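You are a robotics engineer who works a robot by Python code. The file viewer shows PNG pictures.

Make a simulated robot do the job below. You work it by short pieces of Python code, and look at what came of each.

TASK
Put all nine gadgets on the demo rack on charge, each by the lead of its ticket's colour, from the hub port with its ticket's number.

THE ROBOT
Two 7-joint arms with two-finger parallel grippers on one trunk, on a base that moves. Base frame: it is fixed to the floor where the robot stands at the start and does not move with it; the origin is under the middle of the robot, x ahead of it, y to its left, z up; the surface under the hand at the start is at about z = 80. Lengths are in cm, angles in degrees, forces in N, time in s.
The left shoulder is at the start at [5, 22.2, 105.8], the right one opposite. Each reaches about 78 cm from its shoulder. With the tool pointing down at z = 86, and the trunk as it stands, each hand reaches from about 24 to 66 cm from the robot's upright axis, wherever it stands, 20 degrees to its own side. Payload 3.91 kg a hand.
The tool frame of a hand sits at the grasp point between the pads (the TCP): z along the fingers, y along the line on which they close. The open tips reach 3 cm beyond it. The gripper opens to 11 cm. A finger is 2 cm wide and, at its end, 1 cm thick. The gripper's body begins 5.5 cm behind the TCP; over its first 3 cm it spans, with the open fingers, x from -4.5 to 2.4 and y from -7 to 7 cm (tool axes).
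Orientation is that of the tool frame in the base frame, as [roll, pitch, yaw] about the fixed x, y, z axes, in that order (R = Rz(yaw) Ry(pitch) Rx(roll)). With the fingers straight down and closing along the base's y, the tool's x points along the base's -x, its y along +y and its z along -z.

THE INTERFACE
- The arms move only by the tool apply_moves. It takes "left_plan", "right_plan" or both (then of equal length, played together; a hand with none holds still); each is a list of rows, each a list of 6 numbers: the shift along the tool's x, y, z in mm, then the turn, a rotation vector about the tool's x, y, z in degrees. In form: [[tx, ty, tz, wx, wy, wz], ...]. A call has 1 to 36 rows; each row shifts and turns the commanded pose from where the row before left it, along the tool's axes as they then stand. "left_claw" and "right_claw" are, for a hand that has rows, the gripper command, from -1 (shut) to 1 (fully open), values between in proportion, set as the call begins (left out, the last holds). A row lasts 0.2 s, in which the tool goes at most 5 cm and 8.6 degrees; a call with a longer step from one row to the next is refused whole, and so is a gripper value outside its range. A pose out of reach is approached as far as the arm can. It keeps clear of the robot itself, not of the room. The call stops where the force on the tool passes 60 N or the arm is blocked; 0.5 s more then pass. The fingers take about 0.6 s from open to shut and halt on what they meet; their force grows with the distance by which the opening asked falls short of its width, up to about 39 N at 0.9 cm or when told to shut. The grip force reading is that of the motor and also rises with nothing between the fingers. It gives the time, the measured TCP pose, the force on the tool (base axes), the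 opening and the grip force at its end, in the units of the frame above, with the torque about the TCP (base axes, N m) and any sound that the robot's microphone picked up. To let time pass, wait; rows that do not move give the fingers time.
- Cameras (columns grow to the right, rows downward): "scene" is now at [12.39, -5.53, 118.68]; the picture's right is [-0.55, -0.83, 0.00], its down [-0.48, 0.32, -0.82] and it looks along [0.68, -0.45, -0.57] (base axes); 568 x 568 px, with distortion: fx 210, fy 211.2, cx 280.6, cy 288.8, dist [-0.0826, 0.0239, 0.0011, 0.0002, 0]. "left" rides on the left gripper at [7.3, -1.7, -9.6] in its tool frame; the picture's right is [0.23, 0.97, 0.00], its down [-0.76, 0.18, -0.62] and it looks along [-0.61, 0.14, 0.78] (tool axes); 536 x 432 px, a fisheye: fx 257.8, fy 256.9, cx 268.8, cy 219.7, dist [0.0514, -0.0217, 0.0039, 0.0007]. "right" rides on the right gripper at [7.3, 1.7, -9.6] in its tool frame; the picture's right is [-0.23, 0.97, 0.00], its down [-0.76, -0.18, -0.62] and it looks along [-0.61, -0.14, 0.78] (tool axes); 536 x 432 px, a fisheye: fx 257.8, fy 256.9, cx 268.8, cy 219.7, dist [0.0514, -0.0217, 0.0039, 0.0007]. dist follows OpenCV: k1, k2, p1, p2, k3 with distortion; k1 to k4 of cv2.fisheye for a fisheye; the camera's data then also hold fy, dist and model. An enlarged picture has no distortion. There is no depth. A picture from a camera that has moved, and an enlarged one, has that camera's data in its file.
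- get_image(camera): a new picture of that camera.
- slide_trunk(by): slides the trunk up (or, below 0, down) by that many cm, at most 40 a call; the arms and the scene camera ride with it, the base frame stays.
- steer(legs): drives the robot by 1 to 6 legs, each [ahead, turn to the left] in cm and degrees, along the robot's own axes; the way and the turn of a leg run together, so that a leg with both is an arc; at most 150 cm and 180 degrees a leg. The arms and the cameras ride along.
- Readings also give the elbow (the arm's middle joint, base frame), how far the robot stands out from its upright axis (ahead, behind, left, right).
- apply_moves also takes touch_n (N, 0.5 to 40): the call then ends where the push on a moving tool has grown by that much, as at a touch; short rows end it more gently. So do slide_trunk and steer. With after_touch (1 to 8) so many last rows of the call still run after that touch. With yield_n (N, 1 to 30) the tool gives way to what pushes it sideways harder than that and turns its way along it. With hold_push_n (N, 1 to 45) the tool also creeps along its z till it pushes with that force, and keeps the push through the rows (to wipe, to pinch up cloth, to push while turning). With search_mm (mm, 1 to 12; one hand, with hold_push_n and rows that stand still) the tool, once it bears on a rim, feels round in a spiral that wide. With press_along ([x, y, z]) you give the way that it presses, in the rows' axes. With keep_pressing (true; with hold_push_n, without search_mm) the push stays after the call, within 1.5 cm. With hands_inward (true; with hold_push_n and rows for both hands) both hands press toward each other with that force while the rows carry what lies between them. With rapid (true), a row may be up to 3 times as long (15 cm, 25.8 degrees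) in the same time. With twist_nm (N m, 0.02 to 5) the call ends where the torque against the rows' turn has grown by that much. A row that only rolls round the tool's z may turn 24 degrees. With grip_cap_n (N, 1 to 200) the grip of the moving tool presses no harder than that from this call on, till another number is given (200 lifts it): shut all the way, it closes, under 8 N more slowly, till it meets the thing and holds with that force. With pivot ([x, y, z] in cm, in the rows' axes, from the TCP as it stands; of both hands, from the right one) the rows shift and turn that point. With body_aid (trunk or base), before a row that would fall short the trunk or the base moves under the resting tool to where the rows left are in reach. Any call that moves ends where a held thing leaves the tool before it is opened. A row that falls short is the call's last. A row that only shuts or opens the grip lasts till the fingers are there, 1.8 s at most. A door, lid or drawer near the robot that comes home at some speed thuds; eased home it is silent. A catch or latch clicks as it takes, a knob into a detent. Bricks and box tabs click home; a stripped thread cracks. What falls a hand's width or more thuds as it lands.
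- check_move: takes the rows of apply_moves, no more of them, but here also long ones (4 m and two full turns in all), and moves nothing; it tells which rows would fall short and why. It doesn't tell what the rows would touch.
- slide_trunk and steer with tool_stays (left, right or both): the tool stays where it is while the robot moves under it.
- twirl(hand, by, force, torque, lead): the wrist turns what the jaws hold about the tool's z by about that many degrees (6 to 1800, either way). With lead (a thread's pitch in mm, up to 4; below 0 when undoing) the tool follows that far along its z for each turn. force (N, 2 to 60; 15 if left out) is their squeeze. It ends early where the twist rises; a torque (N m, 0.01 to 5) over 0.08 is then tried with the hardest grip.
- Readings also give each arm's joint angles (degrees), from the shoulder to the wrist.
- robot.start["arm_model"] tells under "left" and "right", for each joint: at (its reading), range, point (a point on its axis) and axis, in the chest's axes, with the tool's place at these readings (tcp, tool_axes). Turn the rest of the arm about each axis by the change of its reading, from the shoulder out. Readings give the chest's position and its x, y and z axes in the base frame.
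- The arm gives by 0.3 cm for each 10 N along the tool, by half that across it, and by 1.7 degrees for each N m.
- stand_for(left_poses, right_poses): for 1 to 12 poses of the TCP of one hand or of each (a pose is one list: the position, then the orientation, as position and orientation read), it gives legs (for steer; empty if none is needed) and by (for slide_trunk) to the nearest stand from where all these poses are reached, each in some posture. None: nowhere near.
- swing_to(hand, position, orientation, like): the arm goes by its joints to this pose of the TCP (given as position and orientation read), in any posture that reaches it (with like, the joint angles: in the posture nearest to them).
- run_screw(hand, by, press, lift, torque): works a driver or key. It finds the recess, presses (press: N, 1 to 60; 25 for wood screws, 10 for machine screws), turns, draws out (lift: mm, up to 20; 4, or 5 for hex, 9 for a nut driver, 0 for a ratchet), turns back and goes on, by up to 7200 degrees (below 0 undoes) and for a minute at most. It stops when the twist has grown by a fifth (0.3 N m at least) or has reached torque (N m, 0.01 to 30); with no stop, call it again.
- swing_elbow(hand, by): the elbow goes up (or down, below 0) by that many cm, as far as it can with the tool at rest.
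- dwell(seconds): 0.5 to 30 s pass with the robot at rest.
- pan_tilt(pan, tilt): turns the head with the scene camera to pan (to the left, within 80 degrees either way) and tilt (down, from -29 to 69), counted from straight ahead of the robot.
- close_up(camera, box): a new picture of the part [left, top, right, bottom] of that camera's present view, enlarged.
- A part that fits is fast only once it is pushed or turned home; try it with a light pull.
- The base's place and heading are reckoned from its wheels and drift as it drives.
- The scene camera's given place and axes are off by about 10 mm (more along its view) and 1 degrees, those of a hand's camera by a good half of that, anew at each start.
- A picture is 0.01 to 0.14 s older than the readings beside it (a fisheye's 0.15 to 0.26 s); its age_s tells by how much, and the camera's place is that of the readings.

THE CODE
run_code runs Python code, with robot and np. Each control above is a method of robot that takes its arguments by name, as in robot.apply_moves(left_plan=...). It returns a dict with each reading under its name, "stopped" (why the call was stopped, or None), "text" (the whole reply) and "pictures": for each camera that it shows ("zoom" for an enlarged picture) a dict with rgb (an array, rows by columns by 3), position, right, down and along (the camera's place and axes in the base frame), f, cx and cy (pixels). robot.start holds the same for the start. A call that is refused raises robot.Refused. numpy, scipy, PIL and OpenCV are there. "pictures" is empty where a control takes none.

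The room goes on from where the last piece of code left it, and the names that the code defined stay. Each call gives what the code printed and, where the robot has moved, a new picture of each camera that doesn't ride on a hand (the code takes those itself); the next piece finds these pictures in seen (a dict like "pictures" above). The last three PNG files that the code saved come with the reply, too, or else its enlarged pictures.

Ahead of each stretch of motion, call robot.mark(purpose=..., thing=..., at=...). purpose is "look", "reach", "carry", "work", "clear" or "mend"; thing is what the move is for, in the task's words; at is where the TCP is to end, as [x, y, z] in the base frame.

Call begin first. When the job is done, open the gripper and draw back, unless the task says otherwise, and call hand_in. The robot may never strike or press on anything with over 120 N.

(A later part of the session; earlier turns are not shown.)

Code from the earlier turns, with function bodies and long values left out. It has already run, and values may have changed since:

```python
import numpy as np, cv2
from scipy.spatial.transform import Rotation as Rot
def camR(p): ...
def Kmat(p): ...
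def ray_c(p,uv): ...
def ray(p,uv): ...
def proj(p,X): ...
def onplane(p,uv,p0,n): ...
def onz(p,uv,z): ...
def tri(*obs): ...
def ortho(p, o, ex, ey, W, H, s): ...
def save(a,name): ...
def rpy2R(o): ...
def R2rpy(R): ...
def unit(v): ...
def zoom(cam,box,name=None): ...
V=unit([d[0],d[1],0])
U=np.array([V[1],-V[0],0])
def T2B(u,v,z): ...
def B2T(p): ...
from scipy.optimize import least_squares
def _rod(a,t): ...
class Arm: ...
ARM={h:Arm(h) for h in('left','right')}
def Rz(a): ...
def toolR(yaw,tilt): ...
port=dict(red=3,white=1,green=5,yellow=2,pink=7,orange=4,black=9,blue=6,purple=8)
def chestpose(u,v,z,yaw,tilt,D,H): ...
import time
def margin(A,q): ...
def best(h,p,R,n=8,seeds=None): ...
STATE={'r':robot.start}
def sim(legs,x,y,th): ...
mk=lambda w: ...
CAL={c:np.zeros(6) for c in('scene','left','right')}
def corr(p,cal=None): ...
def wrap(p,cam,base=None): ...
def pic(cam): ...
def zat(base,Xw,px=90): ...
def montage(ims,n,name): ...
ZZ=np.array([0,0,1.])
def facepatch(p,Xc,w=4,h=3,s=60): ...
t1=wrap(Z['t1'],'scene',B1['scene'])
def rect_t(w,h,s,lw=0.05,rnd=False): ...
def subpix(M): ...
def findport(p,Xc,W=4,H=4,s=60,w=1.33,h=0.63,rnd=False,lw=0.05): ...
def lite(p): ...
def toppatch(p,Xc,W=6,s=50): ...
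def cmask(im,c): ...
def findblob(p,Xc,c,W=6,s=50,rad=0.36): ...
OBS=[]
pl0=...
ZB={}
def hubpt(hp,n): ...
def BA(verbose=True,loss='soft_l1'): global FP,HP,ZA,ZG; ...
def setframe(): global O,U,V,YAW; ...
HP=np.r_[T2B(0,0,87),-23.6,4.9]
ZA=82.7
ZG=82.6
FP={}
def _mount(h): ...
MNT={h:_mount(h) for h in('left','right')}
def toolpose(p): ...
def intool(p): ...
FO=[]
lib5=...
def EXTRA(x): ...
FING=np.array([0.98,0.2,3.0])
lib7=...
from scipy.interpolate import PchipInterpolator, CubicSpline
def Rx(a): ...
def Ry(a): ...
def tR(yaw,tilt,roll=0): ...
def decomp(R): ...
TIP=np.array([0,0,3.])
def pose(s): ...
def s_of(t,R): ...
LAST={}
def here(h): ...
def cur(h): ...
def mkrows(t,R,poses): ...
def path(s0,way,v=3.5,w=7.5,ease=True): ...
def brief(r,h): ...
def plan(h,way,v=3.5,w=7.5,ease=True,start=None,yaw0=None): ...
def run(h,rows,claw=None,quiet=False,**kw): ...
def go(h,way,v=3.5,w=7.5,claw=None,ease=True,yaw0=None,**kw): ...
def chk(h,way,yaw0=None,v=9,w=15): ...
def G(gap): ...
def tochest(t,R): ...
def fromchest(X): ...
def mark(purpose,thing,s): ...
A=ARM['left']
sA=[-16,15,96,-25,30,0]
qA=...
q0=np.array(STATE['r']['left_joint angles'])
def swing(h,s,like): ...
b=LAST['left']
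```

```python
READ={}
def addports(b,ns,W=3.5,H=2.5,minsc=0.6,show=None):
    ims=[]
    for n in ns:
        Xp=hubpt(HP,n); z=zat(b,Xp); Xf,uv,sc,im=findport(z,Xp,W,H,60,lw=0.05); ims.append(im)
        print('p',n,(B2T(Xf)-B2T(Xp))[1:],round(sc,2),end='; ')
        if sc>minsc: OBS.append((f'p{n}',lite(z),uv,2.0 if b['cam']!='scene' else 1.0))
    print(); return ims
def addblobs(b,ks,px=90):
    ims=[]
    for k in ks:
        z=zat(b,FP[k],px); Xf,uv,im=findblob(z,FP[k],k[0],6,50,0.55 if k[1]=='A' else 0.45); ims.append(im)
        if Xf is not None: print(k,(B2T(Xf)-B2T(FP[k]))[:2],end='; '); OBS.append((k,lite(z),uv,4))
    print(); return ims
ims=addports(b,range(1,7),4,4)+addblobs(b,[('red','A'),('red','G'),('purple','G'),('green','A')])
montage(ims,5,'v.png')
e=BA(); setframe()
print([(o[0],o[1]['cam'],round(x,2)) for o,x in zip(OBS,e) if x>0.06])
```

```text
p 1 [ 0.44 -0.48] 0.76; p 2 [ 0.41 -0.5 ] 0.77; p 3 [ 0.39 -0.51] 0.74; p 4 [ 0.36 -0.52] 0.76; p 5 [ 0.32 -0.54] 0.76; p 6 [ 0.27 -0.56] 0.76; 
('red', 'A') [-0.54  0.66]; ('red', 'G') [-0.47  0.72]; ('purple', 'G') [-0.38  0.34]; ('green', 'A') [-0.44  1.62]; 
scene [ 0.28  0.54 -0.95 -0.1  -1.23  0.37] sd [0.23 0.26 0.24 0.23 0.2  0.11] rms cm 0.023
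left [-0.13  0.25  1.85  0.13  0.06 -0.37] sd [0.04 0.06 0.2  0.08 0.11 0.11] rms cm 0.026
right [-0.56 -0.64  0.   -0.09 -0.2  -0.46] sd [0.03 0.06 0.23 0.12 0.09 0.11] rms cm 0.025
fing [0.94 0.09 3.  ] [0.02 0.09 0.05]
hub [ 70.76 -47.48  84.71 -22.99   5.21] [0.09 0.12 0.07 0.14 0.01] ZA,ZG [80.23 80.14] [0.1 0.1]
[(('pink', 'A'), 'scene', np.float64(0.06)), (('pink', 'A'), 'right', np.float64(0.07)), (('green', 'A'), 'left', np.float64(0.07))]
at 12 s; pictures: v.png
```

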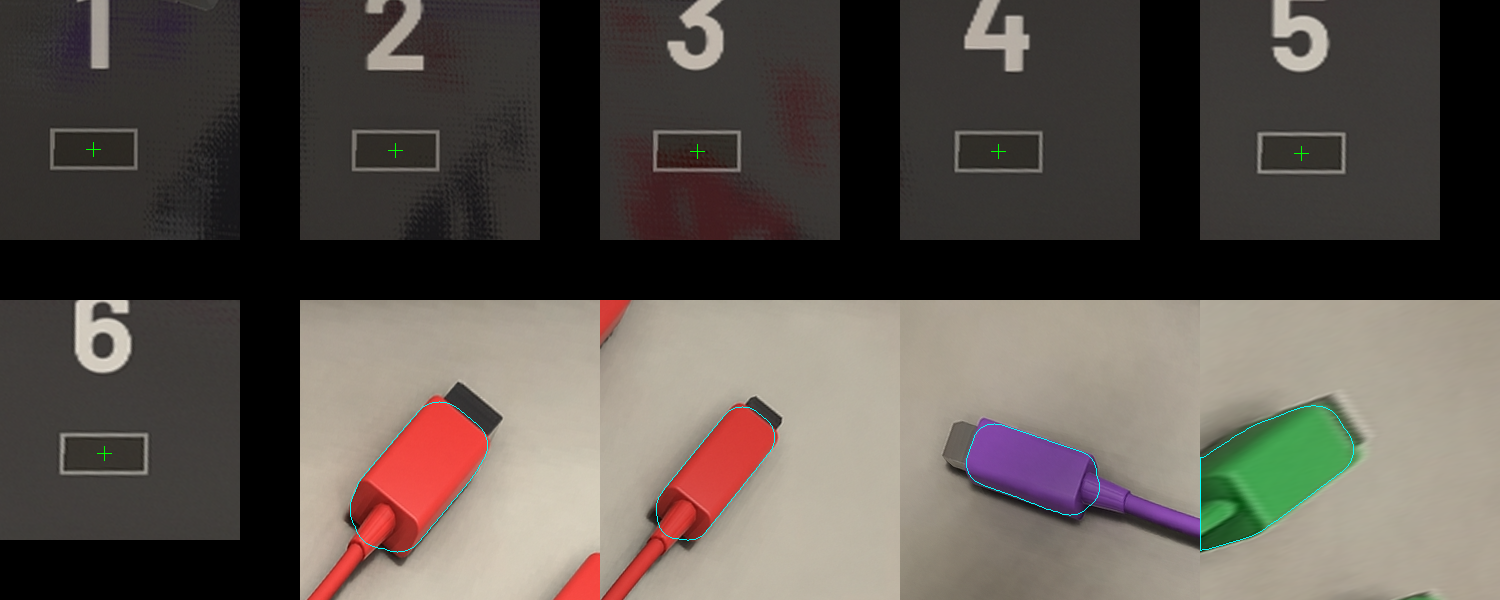

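```python
OBS=[o for o in OBS if not(o[0]==('green','A') and o[3]==4)]
lib8=r'''
DIM={'A':np.array([2.3,1.7,0.9,0.2]),'C':np.array([2.2,1.2,0.7,0.2]),'B':np.array([2.3,0.95,0.95,0.475])}
MET={'A':[1.0,1.2,0.46],'C':[0.7,0.84,0.26],'B':[0.9,0.5,0.5]}
def section(W,H,r,n=6):
    pts=[]
    for k,(a,b) in enumerate([(1,1),(-1,1),(-1,-1),(1,-1)]):
        for t in np.linspace(0,np.pi/2,n)+k*np.pi/2: pts.append([a*(W/2-r)+r*np.cos(t),b*(H/2-r)+r*np.sin(t)])
    return np.array(pts)
def bodypts(d):
    s=section(*d[1:]); return np.vstack([np.c_[np.full(len(s),x),s] for x in(-d[0]/2,d[0]/2)])
def plugness(im,c):
    a=cv2.GaussianBlur(im,(0,0),0.8).astype(np.float32)
    if c=='black': return np.clip((105-a.mean(2))/70,0,1)
    if c=='white': return np.clip((a.min(2)-175)/50,0,1)
    ref=dict(red=(225,50,45),orange=(235,125,35),yellow=(235,205,45),green=(55,160,70),blue=(45,95,200),purple=(140,55,185),pink=(245,135,180))[c]
    ch=lambda x:x/(x.sum(-1,keepdims=True)+25)-x.mean(-1,keepdims=True)/(x.sum(-1,keepdims=True)+25)
    bg=ch(np.array([180,174,163.])); d=ch(np.array(ref,float))-bg; e=ch(a)-bg
    al=e@d/(d@d); off=np.linalg.norm(e-al[...,None]*d,axis=-1)/np.linalg.norm(d)
    return np.clip((al-np.maximum(off-0.35,0))*1.25,0,1).astype(np.float32)
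def samp(f,uv): 
    from scipy.ndimage import map_coordinates
    return map_coordinates(f,[uv[...,1],uv[...,0]],order=1,mode='nearest')
def plugR(a,frame=None): return (Rz(YAW) if frame is None else frame)@Rz(a[0])@Ry(-a[1])@Rx(a[2])
def silh(p,Xc,R,d,step=4):
    P3=bodypts(d); uv=proj(p,Xc+P3@R.T); idx=cv2.convexHull(uv.astype(np.float32),returnPoints=False).ravel()
    c=uv.mean(0); out=[]
    for i,j in zip(idx,np.roll(idx,-1)):
        L=np.linalg.norm(uv[j]-uv[i])
        if L<1e-6: continue
        t=(uv[j]-uv[i])/L; n=np.array([t[1],-t[0]]); n*=np.sign(n@(uv[i]-c)); m=max(1,int(round(L/step)))
        for a in (np.arange(m)+0.5)/m: out.append((i,j,a,n[0],n[1],min(1,L/step)))
    return np.array(out)
def drawplug(p,Xc,R,kind,im=None,col=(0,255,255)):
    im=(p['rgb'] if im is None else im).copy(); d=DIM[kind]; m=MET[kind]
    def poly(Pl,closed=True,c=col): cv2.polylines(im,[np.round(proj(p,Xc+np.array(Pl)@R.T)*16).astype(np.int32)],closed,c,1,cv2.LINE_AA,4)
    b=bodypts(d); n=len(b)//2; poly(b[:n]);poly(b[n:])
    uv=proj(p,Xc+b@R.T); cv2.polylines(im,[np.round(cv2.convexHull(uv.astype(np.float32))*16).astype(np.int32)],True,col,1,cv2.LINE_AA,4)
    s=section(m[1],m[2],0.02 if kind!='B' else m[1]/2); mp=np.vstack([np.c_[np.full(len(s),x),s] for x in(d[0]/2,d[0]/2+m[0])])
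    cv2.polylines(im,[np.round(cv2.convexHull(proj(p,Xc+mp@R.T).astype(np.float32))*16).astype(np.int32)],True,(255,255,0),1,cv2.LINE_AA,4)
    poly([[-d[0]/2-0.9,0,0],[-d[0]/2,0,0]],False,(255,255,255))
    return im
def crop(p,im,Xc,cm=5,out=400):
    c=proj(p,Xc); r=cm/2*p['f']/((Xc-p['position'])@p['along']); k=out/(2*r)
    return cv2.warpAffine(im,np.array([[k,0,out/2-k*c[0]],[0,k,out/2-k*c[1]]]),(out,out),flags=cv2.INTER_CUBIC)
def fitplug(ps,c,kind,Xc,ang,sig=(1,1,0.1,30,1,1),dims=False,frame=None,rng=(0.5,0.3,0.15,0.1,0.08),prior=None,skip=None):
    ps=[corr(p) for p in ps]; fs=[plugness(p['rgb'],c) for p in ps]
    x=np.r_[Xc,ang,DIM[kind]].astype(float); x0=x.copy() if prior is None else np.r_[prior,DIM[kind]]; sg=np.r_[sig,[0.3,0.3,0.3,0.1] if dims else [1e-4]*4]
    for rg in rng:
        M=[]
        for p,f in zip(ps,fs):
            R=plugR(x[3:6],frame); S=silh(p,x[:3],R,x[6:]); i,j,a,n,w=S[:,0].astype(int),S[:,1].astype(int),S[:,2:3],S[:,3:5],S[:,5]
            b=bodypts(x[6:]); Pl=b[i]*(1-a)+b[j]*a; uv=proj(p,x[:3]+Pl@R.T); ppc=p['f']/((x[:3]-p['position'])@p['along'])
            ts=np.arange(-rg*ppc-3,rg*ppc+3,0.5); prof=samp(f,uv[:,None]+ts[None,:,None]*n[:,None])
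            g=prof[:,:-8]-prof[:,8:]; tm=(ts[:-8]+ts[8:])/2; gw=g*np.exp(-(tm/(rg*ppc+3))**2); k=gw.argmax(1); ok=g[np.arange(len(k)),k]>0.3
            win=np.clip(g,0,None)**2*(np.abs(tm[None]-tm[k][:,None])<3); te=(win*tm).sum(1)/(win.sum(1)+1e-9)
            ok&=(uv>3).all(1)&(uv<p['rgb'].shape[0]-3).all(1)
            if skip is not None: ok&=~skip(Pl,p)
            M.append((p,i[ok],j[ok],a[ok],n[ok],(uv+te[:,None]*n)[ok],w[ok],ppc))
        def res(x):
            R=plugR(x[3:6],frame); b=bodypts(x[6:]); o=[]
            for p,i,j,a,n,q,w,ppc in M: o.append(((proj(p,x[:3]+(b[i]*(1-a)+b[j]*a)@R.T)-q)*n).sum(1)*np.sqrt(w)/max(1.0,rg*ppc/6))
            return np.concatenate(o+[np.repeat((x-x0)/sg/1.5,9)])
        s=least_squares(res,x,loss='soft_l1',f_scale=0.7,x_scale=np.minimum(sg,np.r_[.1,.1,.1,3,3,3,.1,.1,.1,.1])); x=s.x
    r=res(x)[:-90]; return x,len(r),float(np.median(np.abs(r)))
'''
open('lib8.py','w').write(lib8); exec(lib8)
ims=[]
for k,kind,yaw in [(('red','A'),'A',-40),(('red','G'),'C',-38),(('purple','G'),'C',72)]:
    ps=[zat(b,FP[k]),ZB['left',k],ZB['scene',k]]
    x,n,m=fitplug(ps,k[0],kind,FP[k],[yaw,0,0],sig=(1,1,1,30,3,3),dims=True); print(k,B2T(x[:3]),x[3:],n,m)
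    old=DIM[kind]; DIM[kind]=x[6:]
    for p in ps: p=corr(p); ims.append(crop(p,drawplug(p,x[:3],plugR(x[3:6]),kind),x[:3]))
montage(ims,3,'v.png')
```

```text
('red', 'A') [-4.75  8.6  80.14] [-39.24  -2.61  -0.91   2.34   1.57   0.92   0.24] 194 0.2516584551532527
('red', 'G') [-7.7   5.36 80.11] [-38.61  -3.13  -0.33   2.36   1.18   0.69   0.24] 170 0.22073683443965758
('purple', 'G') [-11.6   22.55  80.06] [70.52 -1.25 -0.04  2.35  1.19  0.76  0.24] 179 0.19649763953371613
at 12 s; pictures: v.png
```

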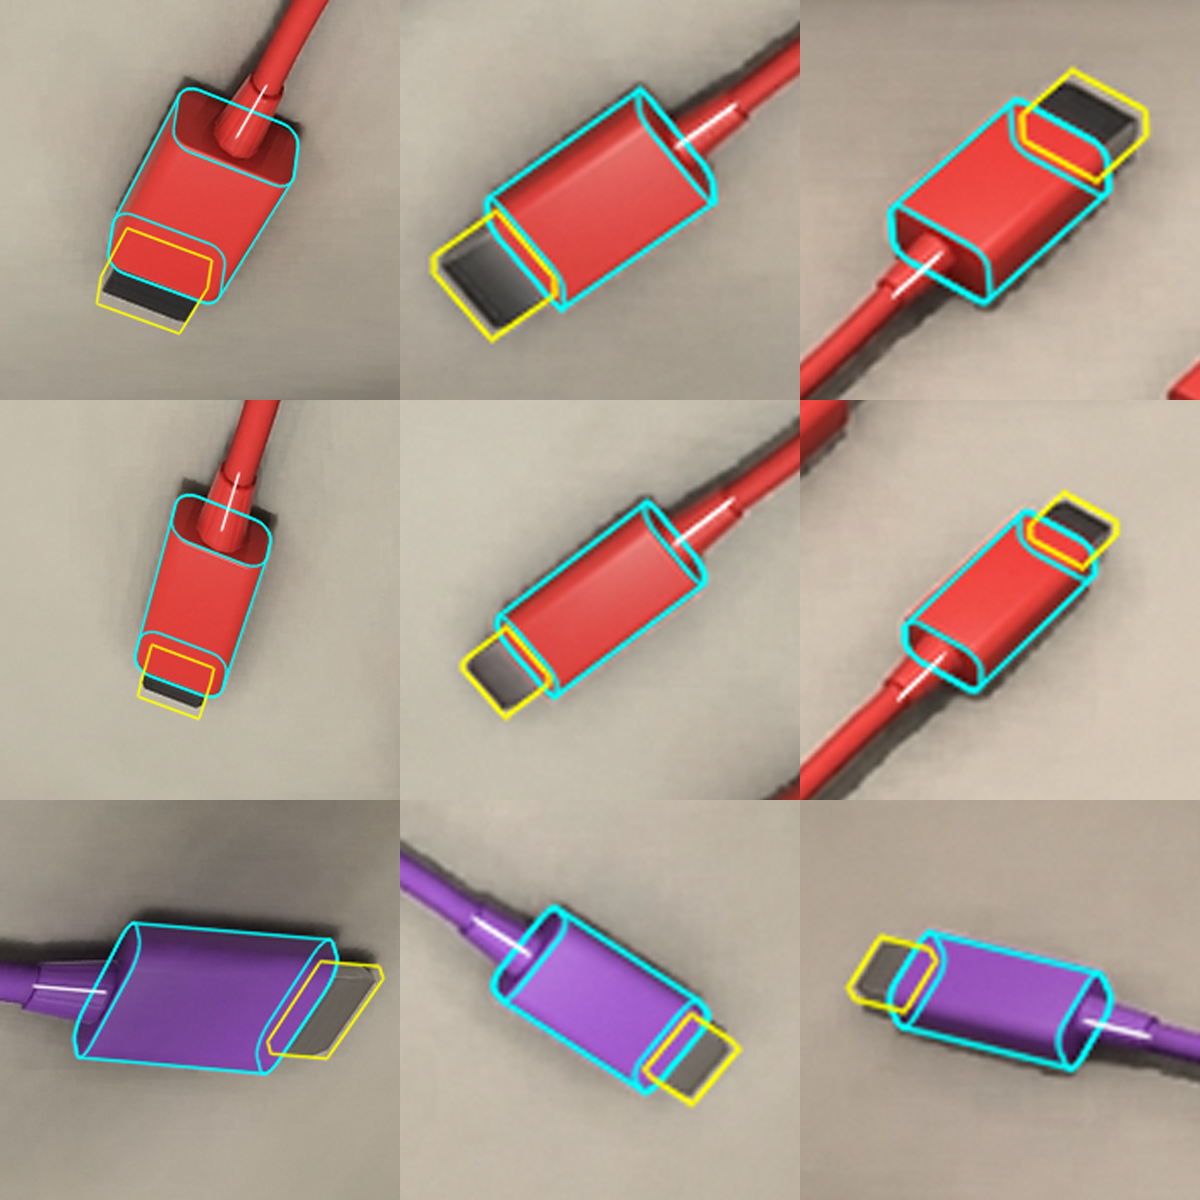

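```python
DIM['A']=np.array([2.35,1.58,0.9,0.23]);DIM['C']=np.array([2.35,1.19,0.72,0.24]);MET['A'][0]=0.95;MET['C'][0]=0.68
zz=zat(b,T2B(0,10,91),260)
a1=ortho(corr(zz),T2B(0,26,99),-V,-ZZ,32,21,30); a2=ortho(corr(t1),T2B(0,26,99),-V,-ZZ,32,21,30)
im=np.vstack([a1,a2]).copy()
for k in (0,1):
    for z in range(80,99,2): cv2.line(im,(0,k*630+(99-z)*30),(20,k*630+(99-z)*30),(255,255,0),1); cv2.putText(im,str(z),(22,k*630+(99-z)*30+5),0,0.5,(255,255,0),1)
save(im,'v.png'); print(B2T(corr(zz)['position']),B2T(corr(t1)['position']))
```

```text
[-23.72  16.95 100.26] [-48.72   5.11 127.95]
at 12 s; pictures: v.png
```

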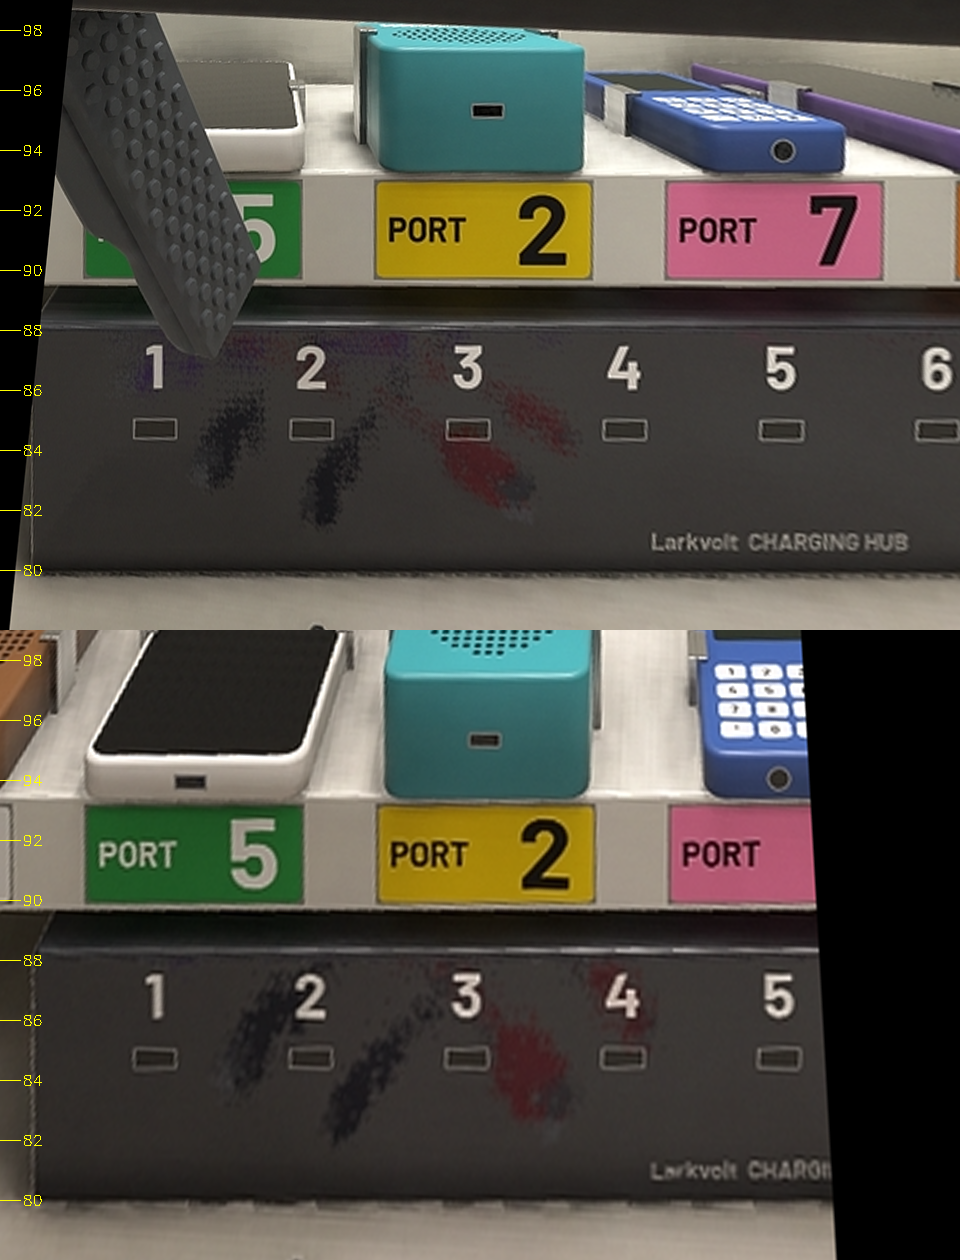

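```python
def along(s,d): 
    s=np.array(list(s)+[0]*(6-len(s)),float); R=tR(*s[3:]); s[:3]=B2T(T2B(*s[:3])+d*R[:,2]); return s
TZ=79.75
sg=[-4.75,8.6,TZ+0.1+np.sin(np.radians(32)),-38.5,32]
r=go('left',[along(sg,-3.2)],claw=G(3.4),v=3)
print(cur('left'),along(sg,-3.2)); b=LAST['left']
k=('red','A'); z=zat(b,FP[k],130)
x,n,m=fitplug([z],'red','A',T2B(-4.75,8.6,80.15),[-39,0,0],sig=(1,1,0.02,30,.5,.5)); print(B2T(x[:3]),x[3:6],n,m)
im=drawplug(z,x[:3],plugR(x[3:6]),'A')
montage([b['rgb'],im],2,'v.png')
```

```text
left t 14.0 stop None F(uvz) [ 0.2 -0.5  0.3] gap 3.36 grip 0.0 q [43.2, 25.7, -54.9, 92.3, 41.2, -68.4, 14.1] tip [ -5.98   9.64  83.21 -38.66  31.8    0.08]
    ["left joints allow a turn about the tool's z of: [250.0, -180.0]"]
[ -6.02   9.52  83.13 -38.7   31.83   0.15] [ -6.08   9.66  83.09 -38.5   32.     0.  ]
[-4.53  8.16 80.17] [-39.89  -0.09  -0.36] 100 0.6080628019355535
at 14 s; pictures: scene, v.png
```

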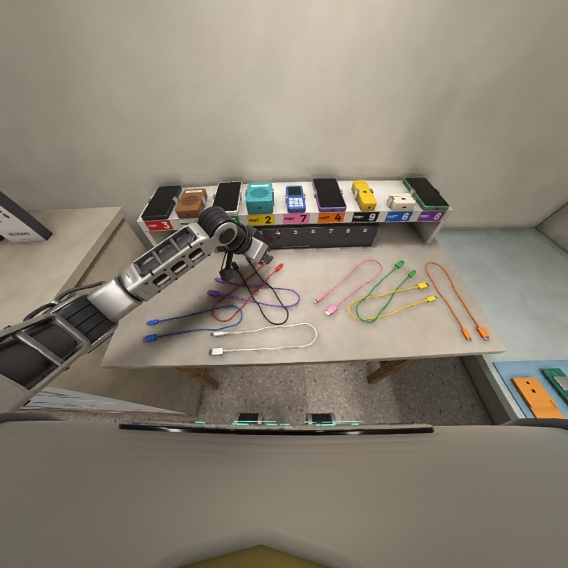

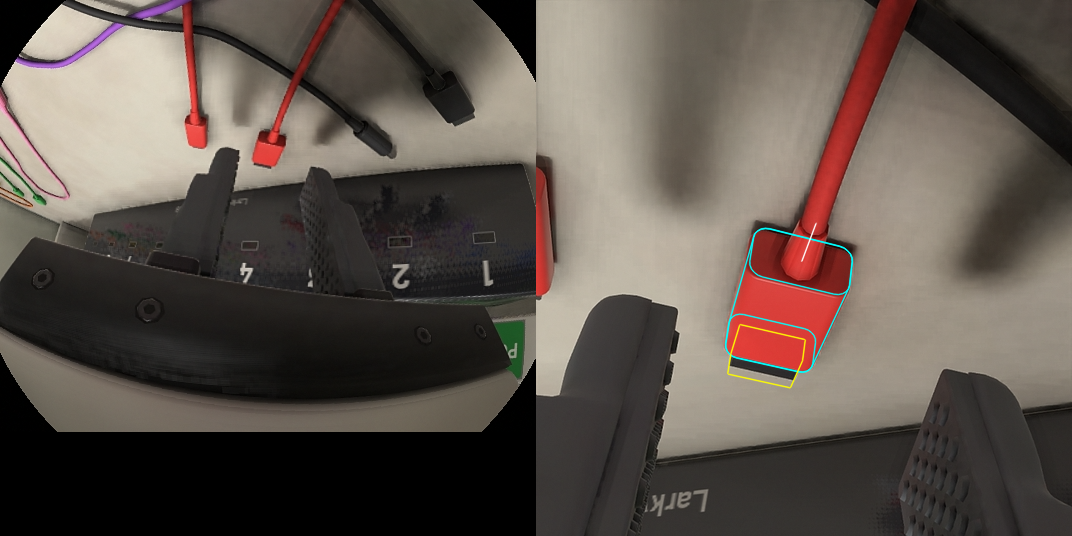

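```python
ims=addports(b,[1,2,4],3,3)
READ[1]=(b,STATE['r'])
zf=zat(b,pose(cur('left'))[0]+tR(*cur('left')[3:])@TIP,120); zt=intool(zf)
im=zf['rgb'].copy()
for sx in(1,-1):
    for sy in(1,-1):
        c=proj(zt,[sx*FING[0],sy*(3.36/2+FING[1]),3]); print(sx,sy,c); cv2.drawMarker(im,tuple(int(a) for a in c.round()),(0,255,0),0,10,1)
im=cv2.convertScaleAbs(im,alpha=1.5)
save(cv2.resize(im,None,fx=2,fy=2,interpolation=cv2.INTER_CUBIC),'v.png'); montage(ims,3,'v2.png')
```

```text
p 1 [-0.21  0.26] 0.71; p 2 [-0.25  0.26] 0.69; p 4 [-0.3   0.26] 0.72; 
1 1 [438.26 242.48]
1 -1 [133.78 173.7 ]
-1 1 [387.99 376.25]
-1 -1 [108.29 318.67]
at 14 s; pictures: v.png, v2.png
```

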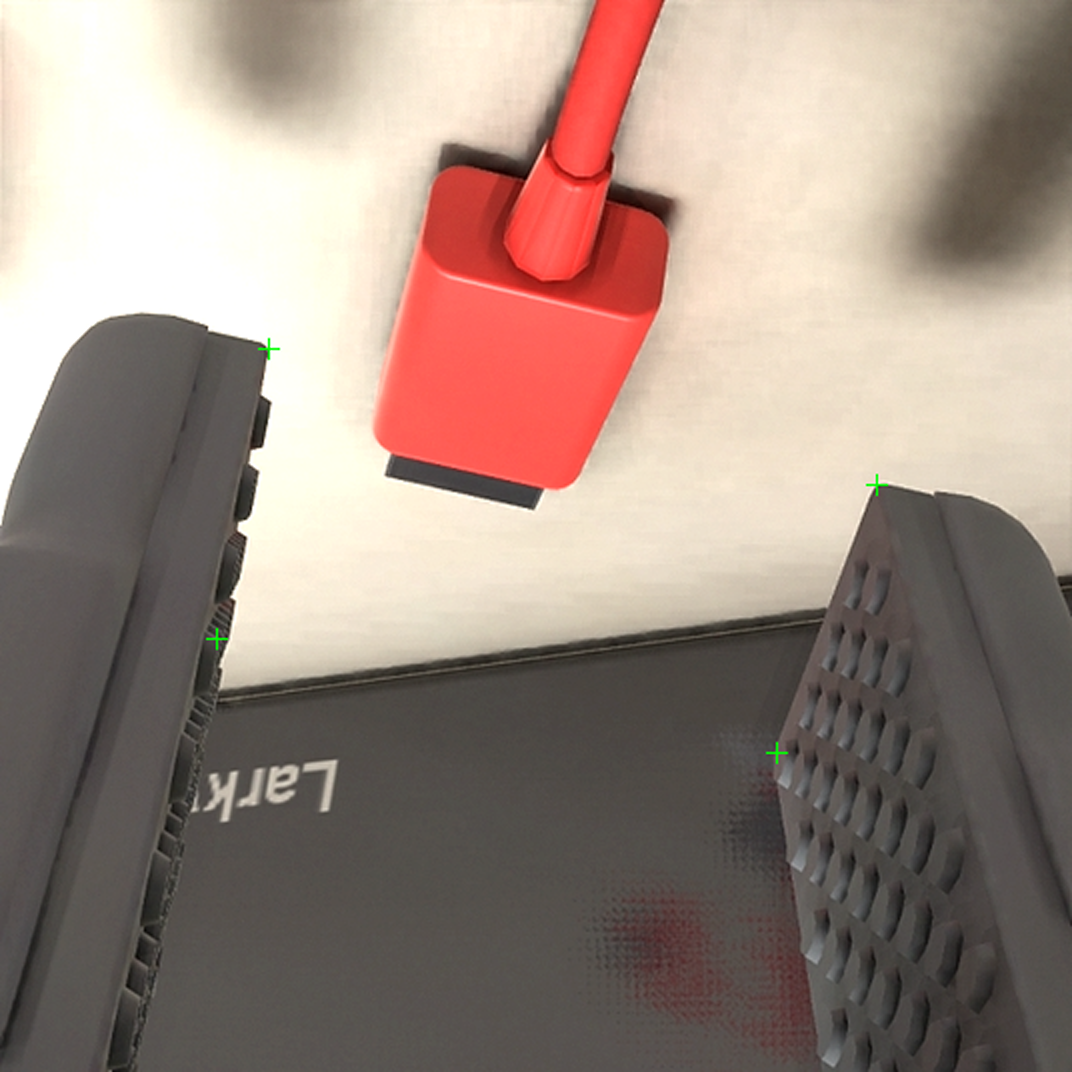

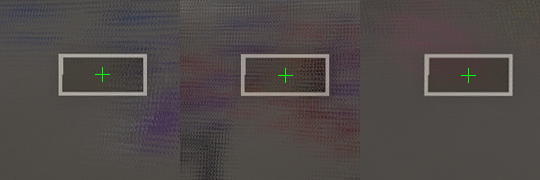

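```python
for sx,sy,uv in [(1,-1,(133,173)),(1,1,(438.5,242.5)),(-1,1,(387,382))]: FO.append(('left',sx,sy,3.36,zt,uv))
KIND={c:('B' if c in('white','pink','black') else 'C') for c in port}
def kind(k): return 'A' if k[1]=='A' else KIND[k[0]]
YW={('red','A'):-39.2,('red','G'):-38.6,('purple','A'):75,('purple','G'):70.5,('blue','A'):97,('blue','G'):99,('pink','A'):142,('green','A'):-52,('green','G'):-52,('yellow','A'):-79,('yellow','G'):-76,('orange','A'):182,('orange','G'):182}
OBS=[o for o in OBS if isinstance(o[0],str)]
def addplug(z,k,sg=1.5,name=None):
    X0=FP[k].copy(); Xf,_,_=findblob(z,X0,k[0],7,40,0.5 if k[1]=='A' else 0.4)
    if Xf is not None and np.linalg.norm(Xf-X0)<1: X0=Xf
    x,n,m=fitplug([z],k[0],kind(k),X0,[YW[k],0,0],sig=(1,1,0.02,30,1,1))
    ok=n>25 and m<1.0
    if ok: OBS.append((name or k,lite(z),proj(corr(z),x[:3]),sg))
    return B2T(x[:3]),x[3],n,m,ok
for k in pl0:
    for c in('scene','left','right'):
        if c=='right' and k[0] in('blue','purple'): continue
        o=addplug(ZB[c,k],k); print(k,c,o[0][:2],round(o[1],1),o[2],round(o[3],2),o[4])
ZC={k:zat(b,FP[k],130) for k in[('red','A'),('red','G')]}
for k in ZC: print(addplug(ZC[k],k,3))
```

```text
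('red', 'A') scene [-4.78  8.6 ] -40.4 51 0.25 True
('red', 'A') left [-4.76  8.6 ] -40.1 54 0.14 True
('red', 'A') right [-4.77  8.57] -41.9 43 0.15 True
('red', 'G') scene [-7.69  5.37] -40.4 47 0.22 True
('red', 'G') left [-7.68  5.35] -40.0 53 0.17 True
('red', 'G') right [-7.69  5.35] -42.6 45 0.11 True
('purple', 'A') scene [-16.17  23.62] 72.7 57 0.27 True
('purple', 'A') left [-16.2  23.6] 71.2 53 0.18 True
('purple', 'G') scene [-11.61  22.53] 70.9 49 0.22 True
('purple', 'G') left [-11.61  22.52] 70.7 49 0.16 True
('blue', 'A') scene [-28.77  37.81] 100.7 63 0.3 True
('blue', 'A') left [-28.83  37.78] 101.1 48 0.11 True
('blue', 'G') scene [-24.42  38.6 ] 101.3 54 0.14 True
('blue', 'G') left [-24.49  38.6 ] 101.4 45 0.09 True
('pink', 'A') scene [-22.61  -8.05] 127.5 57 1.01 False
('pink', 'A') left [-22.62  -8.05] 128.0 57 0.54 True
('pink', 'A') right [-22.67  -8.03] 127.6 55 0.49 True
('green', 'A') scene [ -8.18 -31.27] -52.5 52 0.34 True
('green', 'A') left [ -8.12 -31.27] -53.1 50 0.18 True
('green', 'A') right [ -8.14 -31.29] -53.4 60 0.35 True
('green', 'G') scene [-11.85 -33.86] -52.9 45 0.26 True
('green', 'G') left [-11.79 -33.85] -53.1 44 0.15 True
('green', 'G') right [-11.83 -33.87] -53.3 55 0.19 True
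('yellow', 'A') scene [-16.33 -35.05] -80.3 55 0.25 True
('yellow', 'A') left [-16.26 -35.05] -79.9 48 0.28 True
('yellow', 'A') right [-16.32 -35.09] -79.2 59 0.52 True
('yellow', 'G') scene [-20.63 -35.88] -75.9 48 0.32 True
('yellow', 'G') left [-20.56 -35.89] -75.7 45 0.25 True
('yellow', 'G') right [-20.6  -35.89] -75.5 55 0.58 True
('orange', 'A') scene [-30.9  -44.86] 182.7 63 0.18 True
('orange', 'A') left [-30.84 -44.84] 182.9 32 0.05 True
('orange', 'A') right [-30.9  -44.87] 182.4 61 0.27 True
('orange', 'G') scene [-31.07 -40.45] 182.4 56 0.27 True
('orange', 'G') left [-31.05 -40.46] 182.8 42 0.13 True
('orange', 'G') right [-31.1  -40.48] 182.5 57 0.39 True
(array([-4.6 ,  8.21, 80.23]), np.float64(-39.64482177980088), 99, 0.31958056035050497, True)
(array([-7.57,  4.8 , 80.13]), np.float64(-38.37724376750373), 79, 0.9467775116163262, True)
at 14 s; pictures: 137_zoom.png, 138_zoom.png
```

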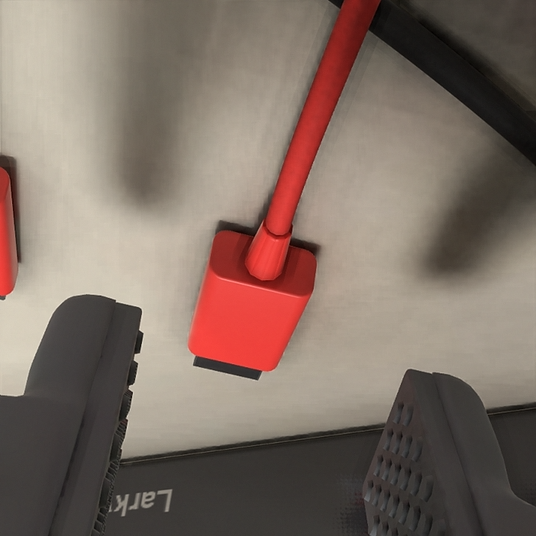

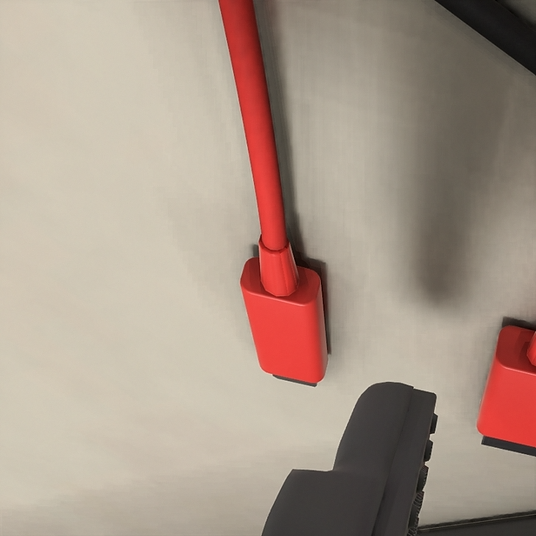

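```python
lib9=r'''
VP={}
def vkey(p): return (p['cam'],)+tuple(np.round(p.get('posW',p['pos0']),2))
def corr(p,cal=None):
    d=(cal or CAL)[p['cam']]; Rc=p['Rc']; dR=Rc@Rot.from_rotvec(np.radians(d[3:])).as_matrix()@Rc.T
    q=dict(p); q['position']=p['pos0']+Rc@d[:3]; R=dR@p['Rz0']
    w=VP.get(vkey(p)) if cal is None else None
    if w is not None: q['position']=q['position']+w[:3]; R=Rot.from_rotvec(np.radians(w[3:])).as_matrix()@R
    q['right'],q['down'],q['along']=R.T
    return q
def BA(verbose=True,vs=0.12,va=0.15):
    global HP,FP,ZA,ZG
    from scipy.sparse import lil_matrix
    feats=[f for f in dict.fromkeys(o[0] for o in OBS) if not(isinstance(f,str) and f[0]=='p' and len(f)==2)]
    views=list(dict.fromkeys(vkey(o[1]) for o in OBS))
    x0=[CAL['scene'],CAL['left'],CAL['right'],HP,[ZA,ZG]]
    for f in feats: x0.append(FP[f])
    v0=25+3*len(feats)
    for v in views: x0.append(VP.get(v,np.zeros(6)))
    x0.append(FING); x0=np.concatenate(x0); idx={f:25+3*i for i,f in enumerate(feats)}
    cams=['scene','left','right']; ci=np.array([cams.index(o[1]['cam']) for o in OBS]); vi=np.array([views.index(vkey(o[1])) for o in OBS])
    Rc=np.array([o[1]['Rc'] for o in OBS]);p0=np.array([o[1]['pos0'] for o in OBS])
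    dc=np.array([o[1]['Rc'].T@o[1]['Rz0']@ray_c(o[1],o[2])[0] for o in OBS]); sg=np.array([o[3]/1400 for o in OBS])
    pn=np.array([0 if o[0] in idx else int(o[0][1]) for o in OBS]); fi=np.array([idx.get(o[0],25) for o in OBS])
    pri=np.r_[0.6,0.6,1.2,.7,.7,.7,[.4,.4,1.2,.4,.4,.4]*2]
    vpri=np.concatenate([[vs]*3+[va]*3 if v[0]!='scene' else [0.03]*3+[0.04]*3 for v in views])
    def res(x,raw=False):
        cal=x[:18].reshape(3,6); hp=x[18:23]; a=np.radians(hp[3]); w=x[v0:-3].reshape(-1,6)
        Xs=np.where((pn>0)[:,None],hp[:3]+((5-pn)*hp[4])[:,None]*np.array([-np.sin(a),np.cos(a),0]),x[fi[:,None]+np.arange(3)])
        dR=Rot.from_rotvec(np.radians(cal[:,3:])).as_matrix(); wR=Rot.from_rotvec(np.radians(w[:,3:])).as_matrix()
        c=Xs-p0-w[vi,:3]-np.einsum('nij,nj->ni',Rc,cal[ci,:3]); c=np.einsum('nji,nj->ni',wR[vi],c); c=np.einsum('nji,nj->ni',Rc,c); c=np.einsum('nji,nj->ni',dR[ci],c)
        dist=np.linalg.norm(c,axis=1); e=(c/dist[:,None]-dc)
        if raw: return e*dist[:,None]
        ex=[(x[idx[f]+2]-x[23 if f[1]=='A' else 24])/0.02 for f in feats if isinstance(f,tuple) and len(f)==2]
        gx=[((x[idx[f]:idx[f]+3]-hp[:3])@[np.cos(a),np.sin(a),0]-GU)/0.15 for f in feats if isinstance(f,str) and f[0]=='g']
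        e=(e/sg[:,None]).ravel(); e=np.sign(e)*np.sqrt(8*(np.sqrt(1+e*e/4)-1))
        return np.r_[e,x[:18]/pri,ex,gx,(x[23]-x[24]-0.09)/0.03,EXTRA(x),w.ravel()/vpri]
    s=least_squares(res,x0,method='lm',max_nfev=len(x0)*12); x=s.x
    for i,c in enumerate(cams): CAL[c]=x[6*i:6*i+6]
    HP=x[18:23];ZA,ZG=x[23:25];FING[:]=x[-3:]
    for f in feats: FP[f]=x[idx[f]:idx[f]+3]
    for i,v in enumerate(views): VP[v]=x[v0+6*i:v0+6*i+6]
    sd=np.sqrt(np.diag(np.linalg.pinv(s.jac.T@s.jac))); e=np.linalg.norm(res(x,True),axis=1)
    if verbose:
        for i,c in enumerate(cams): print(c,CAL[c],'sd',sd[6*i:6*i+6],'rms cm',np.sqrt(np.mean(e[ci==i]**2)).round(3))
        print('fing',FING,'hub',HP,sd[18:23],'ZA,ZG',x[23:25],sd[23:25],'cost',round(s.cost,1))
        for v in views[-6:]: print('  view',v[0],B2T(v[1:]),np.array([VP[v][:3]@a for a in(U,V,ZZ)]),VP[v][3:])
    return e
'''
open('lib9.py','w').write(lib9); exec(lib9); GU=0.0
t0=time.time(); e=BA(); print(time.time()-t0)
print([(o[0],o[1]['cam'],round(x,2)) for o,x in zip(OBS,e) if x>0.04])
```

```text
scene [ 0.36  0.49 -0.99 -0.09 -1.21  0.4 ] sd [0.2  0.19 0.15 0.17 0.18 0.13] rms cm 0.013
left [-0.09  0.24  1.82  0.12 -0.08 -0.43] sd [0.04 0.06 0.09 0.17 0.16 0.11] rms cm 0.012
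right [-0.57 -0.61 -0.04 -0.   -0.18 -0.33] sd [0.06 0.07 0.1  0.23 0.18 0.14] rms cm 0.012
fing [0.95 0.1  3.  ] hub [ 70.57 -47.5   84.94 -23.04   5.19] [0.11 0.1  0.12 0.16 0.01] ZA,ZG [80.44 80.36] [0.13 0.13] cost 13.3
  view scene [-47.73   5.35 127.48] [-0. -0. -0.] [ 0. -0.  0.]
  view left [-33.61  -2.02 143.57] [-0.02  0.03  0.  ] [ 0.07  0.02 -0.07]
  view right [-34.78 -34.04 136.31] [ 0.01  0.   -0.03] [-0.05  0.02  0.07]
  view left [-25.39  17.7  100.64] [ 0.   -0.09  0.09] [-0.09 -0.03 -0.05]
  view left [-17.12  16.21  89.98] [ 0.03  0.07 -0.07] [ 0.05 -0.    0.03]
1.2046747207641602
[]
at 14 s; pictures: none, as the robot has not moved
```

```python
setframe()
def toolpose(p):
    m,M=MNT[p['cam']]; R=p['Rc']@M.T; t=p['pos0']; w=VP.get(vkey(p))
    if w is not None: R=Rot.from_rotvec(np.radians(w[3:])).as_matrix()@R; t=t+w[:3]
    return t-R@m,R
def intool(p):
    m,M=MNT[p['cam']]; q=dict(p); q['pos0']=m.copy(); q['Rc']=M; q['Rz0']=M@p['Rc'].T@p['Rz0']; return corr(q)
k=('red','A'); z=ZC[k]
x,n,m=fitplug([z],'red','A',FP[k],[-39,0,0],sig=(1,1,0.02,30,.5,.5)); print(B2T(x[:3]),x[3:6],n,m,B2T(FP[k]))
x2,n,m=fitplug([z],'red','A',FP[k],[-39,0,0],sig=(1,1,1,30,.5,.5)); print(B2T(x2[:3]),x2[3:6],n,m)
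TZ=80.0; c=B2T(x[:3]); tilt=32
sg=np.array([c[0],c[1],TZ+0.95*np.sin(np.radians(tilt)),-39.6,tilt,0])
print(cur('left'),sg)
t,R=here('left')
way=[along(sg,-2.4),along(sg,-1.6),along(sg,-0.9)]+[sg+[0,0,dz,0,0,0] for dz in(0.45,0.3,0.2,0.1,0.0,-0.08,-0.16,-0.24,-0.32)]
rows=mkrows(t,R,[pose(s) for s in way]); up=[float(a) for a in 10*tR(*sg[3:]).T@(0.15*ZZ)]+[0,0,0]
r=run('left',rows+[up],touch_n=2.5,after_touch=1); print(r['text']); print(cur('left'))
```

```text
[-4.72  8.57 80.4 ] [-38.91  -2.7    0.02] 100 0.44930144429195784 [-4.74  8.58 80.44]
[-4.51  8.44 80.22] [-39.48  -0.98  -0.2 ] 99 0.2800629211712462
[ -5.83   9.69  83.05 -38.62  31.79   0.18] [ -4.72   8.57  80.5  -39.6   32.     0.  ]
left t 17.5 stop stopped in row 13 (left hand): the force on the tool changed by as much as was asked; the commanded pose now lies on the row's line, as far along as the tool got F(uvz) [-0.3  0.5  0.3] gap 3.35 grip 0.0 q [42.7, 22.8, -56.0, 85.8, 40.5, -64.1, 11.2] tip [ -4.86   8.69  80.54 -39.66  31.9    0.  ]
    ["left joints allow a turn about the tool's z of: [240.0, -180.0]", "stopped in row 13 (left hand): the force on the tool changed by as much as was asked; the commanded pose now lies on the row's line, as far along as the tool got"]
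t: 17.5
left_position: [68.77, -36.19, 83.09]
left_orientation: [180.0, 31.9, 117.3]
left_ft_force: [-0.1, 0.6, 0.3]
left_torque: [0.0, -0.02, 0.01]
left_finger_gap: 3.35
left_finger_force: 0.0
left_joint angles: [42.7, 22.8, -56.0, 85.8, 40.5, -64.1, 11.2]
left_elbow: [54.41, -0.16, 97.69]
right_position: [31.42, -69.86, 126.77]
right_orientation: [180.0, -0.1, 154.8]
right_ft_force: [0.0, -0.9, 0.4]
right_torque: [0.02, 0.0, 0.01]
right_finger_gap: 11.01
right_finger_force: 0.1
right_joint angles: [-5.6, 121.4, 32.8, 90.2, -55.8, 112.1, -162.1]
right_elbow: [5.72, -64.86, 133.84]
left joints allow a turn about the tool's z of: [240.0, -180.0]
trunk travel left (down, up): [-42.0, 6.3]
robot x, y, heading: [18.16, -18.86, -25.0]
stands out: [56.9, 29.3, 39.5, 53.9]
chest position: [18.06, -18.8, 117.76]
chest axes: [[0.905, -0.4255, 0.0], [0.4255, 0.905, 0.0], [0.0, 0.0, 1.0]]
head pan, tilt: [0.0, 55.1]
stopped in row 13 (left hand): the force on the tool changed by as much as was asked; the commanded pose now lies on the row's line, as far along as the tool got
[ -4.89   8.67  80.6  -39.59  31.89   0.09]
at 17 s; pictures: scene
```

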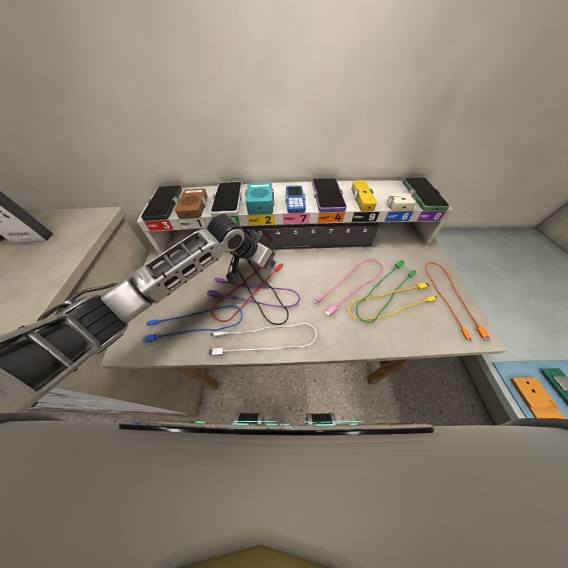

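```python
b=LAST['left']; t,R=toolpose(b)
z=zat(b,t+R@TIP,110); zt=intool(z)
# plug pose in the tool frame: frame whose x is the level forward direction
def holdframe(tilt): return toolR(0,tilt).T
Fh=holdframe(31.9)
def fit_intool(zt,c,kd,tilt,off,ang=(0,0,0),sig=(0.3,0.3,0.3,3,3,3),dims=False,rng=(0.4,0.25,0.15,0.1,0.08)):
    # work in the 'level' frame at the finger tips: x forward, y left, z up
    Fh=holdframe(tilt); q=dict(zt); q['pos0']=Fh.T@(zt['pos0']-TIP); q['Rc']=Fh.T@zt['Rc']; q['Rz0']=Fh.T@zt['Rz0']; q=corr(q)
    x,n,m=fitplug([q],c,kd,np.array(off,float),list(ang),sig=sig,frame=np.eye(3),dims=dims,rng=rng)
    return x,n,m,q
x,n,m,q=fit_intool(zt,'red','A',31.9,[0.15,0,-0.2],sig=(1,1,0.02,10,0.3,0.5),dims=True); print(x,n,m)
x,n,m,q=fit_intool(zt,'red','A',31.9,[0.15,0,-0.2],sig=(1,1,1,10,3,3)); print(x,n,m)
save(cv2.resize(drawplug(q,x[:3],plugR(x[3:6],np.eye(3)),'A'),None,fx=1.6,fy=1.6),'v.png')
```

```text
[ 0.36  0.06 -0.2   0.25 -0.08 -0.19  2.27  1.58  0.88  0.23] 139 0.6022023463580978
[ 0.36  0.06 -0.2   0.61 -2.1  -0.3   2.35  1.58  0.9   0.23] 137 0.4613056435089691
at 17 s; pictures: v.png
```

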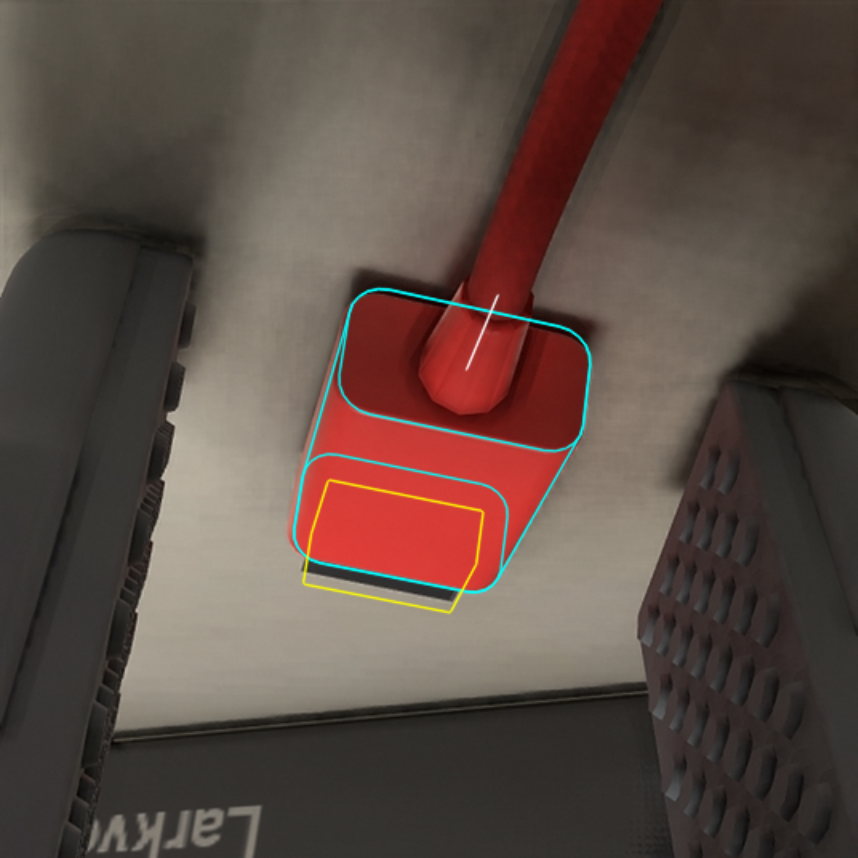

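```python
def lev(h,fwd=0,left=0,up=0,tilt=None):
    tl=decomp(here(h)[1])[1] if tilt is None else tilt
    return [float(a) for a in 10*holdframe(tl)@np.array([fwd,left,up])]+[0,0,0]
r=run('left',[lev('left',0.3,0.04,-0.02),[0]*6,[0]*6],claw=-1)
print(cur('left'))
b=LAST['left']; t,R=toolpose(b); z=zat(b,t+R@TIP,90); zt=intool(z)
x,n,m,q=fit_intool(zt,'red','A',31.9,[0.06,0,-0.18],sig=(1,1,1,10,3,3)); print(x,n,m)
montage([z['rgb'],drawplug(q,x[:3],plugR(x[3:6],np.eye(3)),'A')],2,'v.png')
```

```text
left t 18.4 stop None F(uvz) [-0.7 -0.4  0.2] gap 1.49 grip 38.6 q [43.0, 22.3, -56.1, 85.1, 40.5, -64.0, 11.0] tip [ -4.69   8.53  80.49 -39.66  31.9    0.  ]
    ["left joints allow a turn about the tool's z of: [240.0, -180.0]"]
[ -4.64   8.49  80.5  -39.53  31.79   0.03]
[ 0.14  0.13 -0.2   5.83 -1.25  1.04  2.35  1.58  0.9   0.23] 158 1.0785378684186275
at 19 s; pictures: scene, v.png
```

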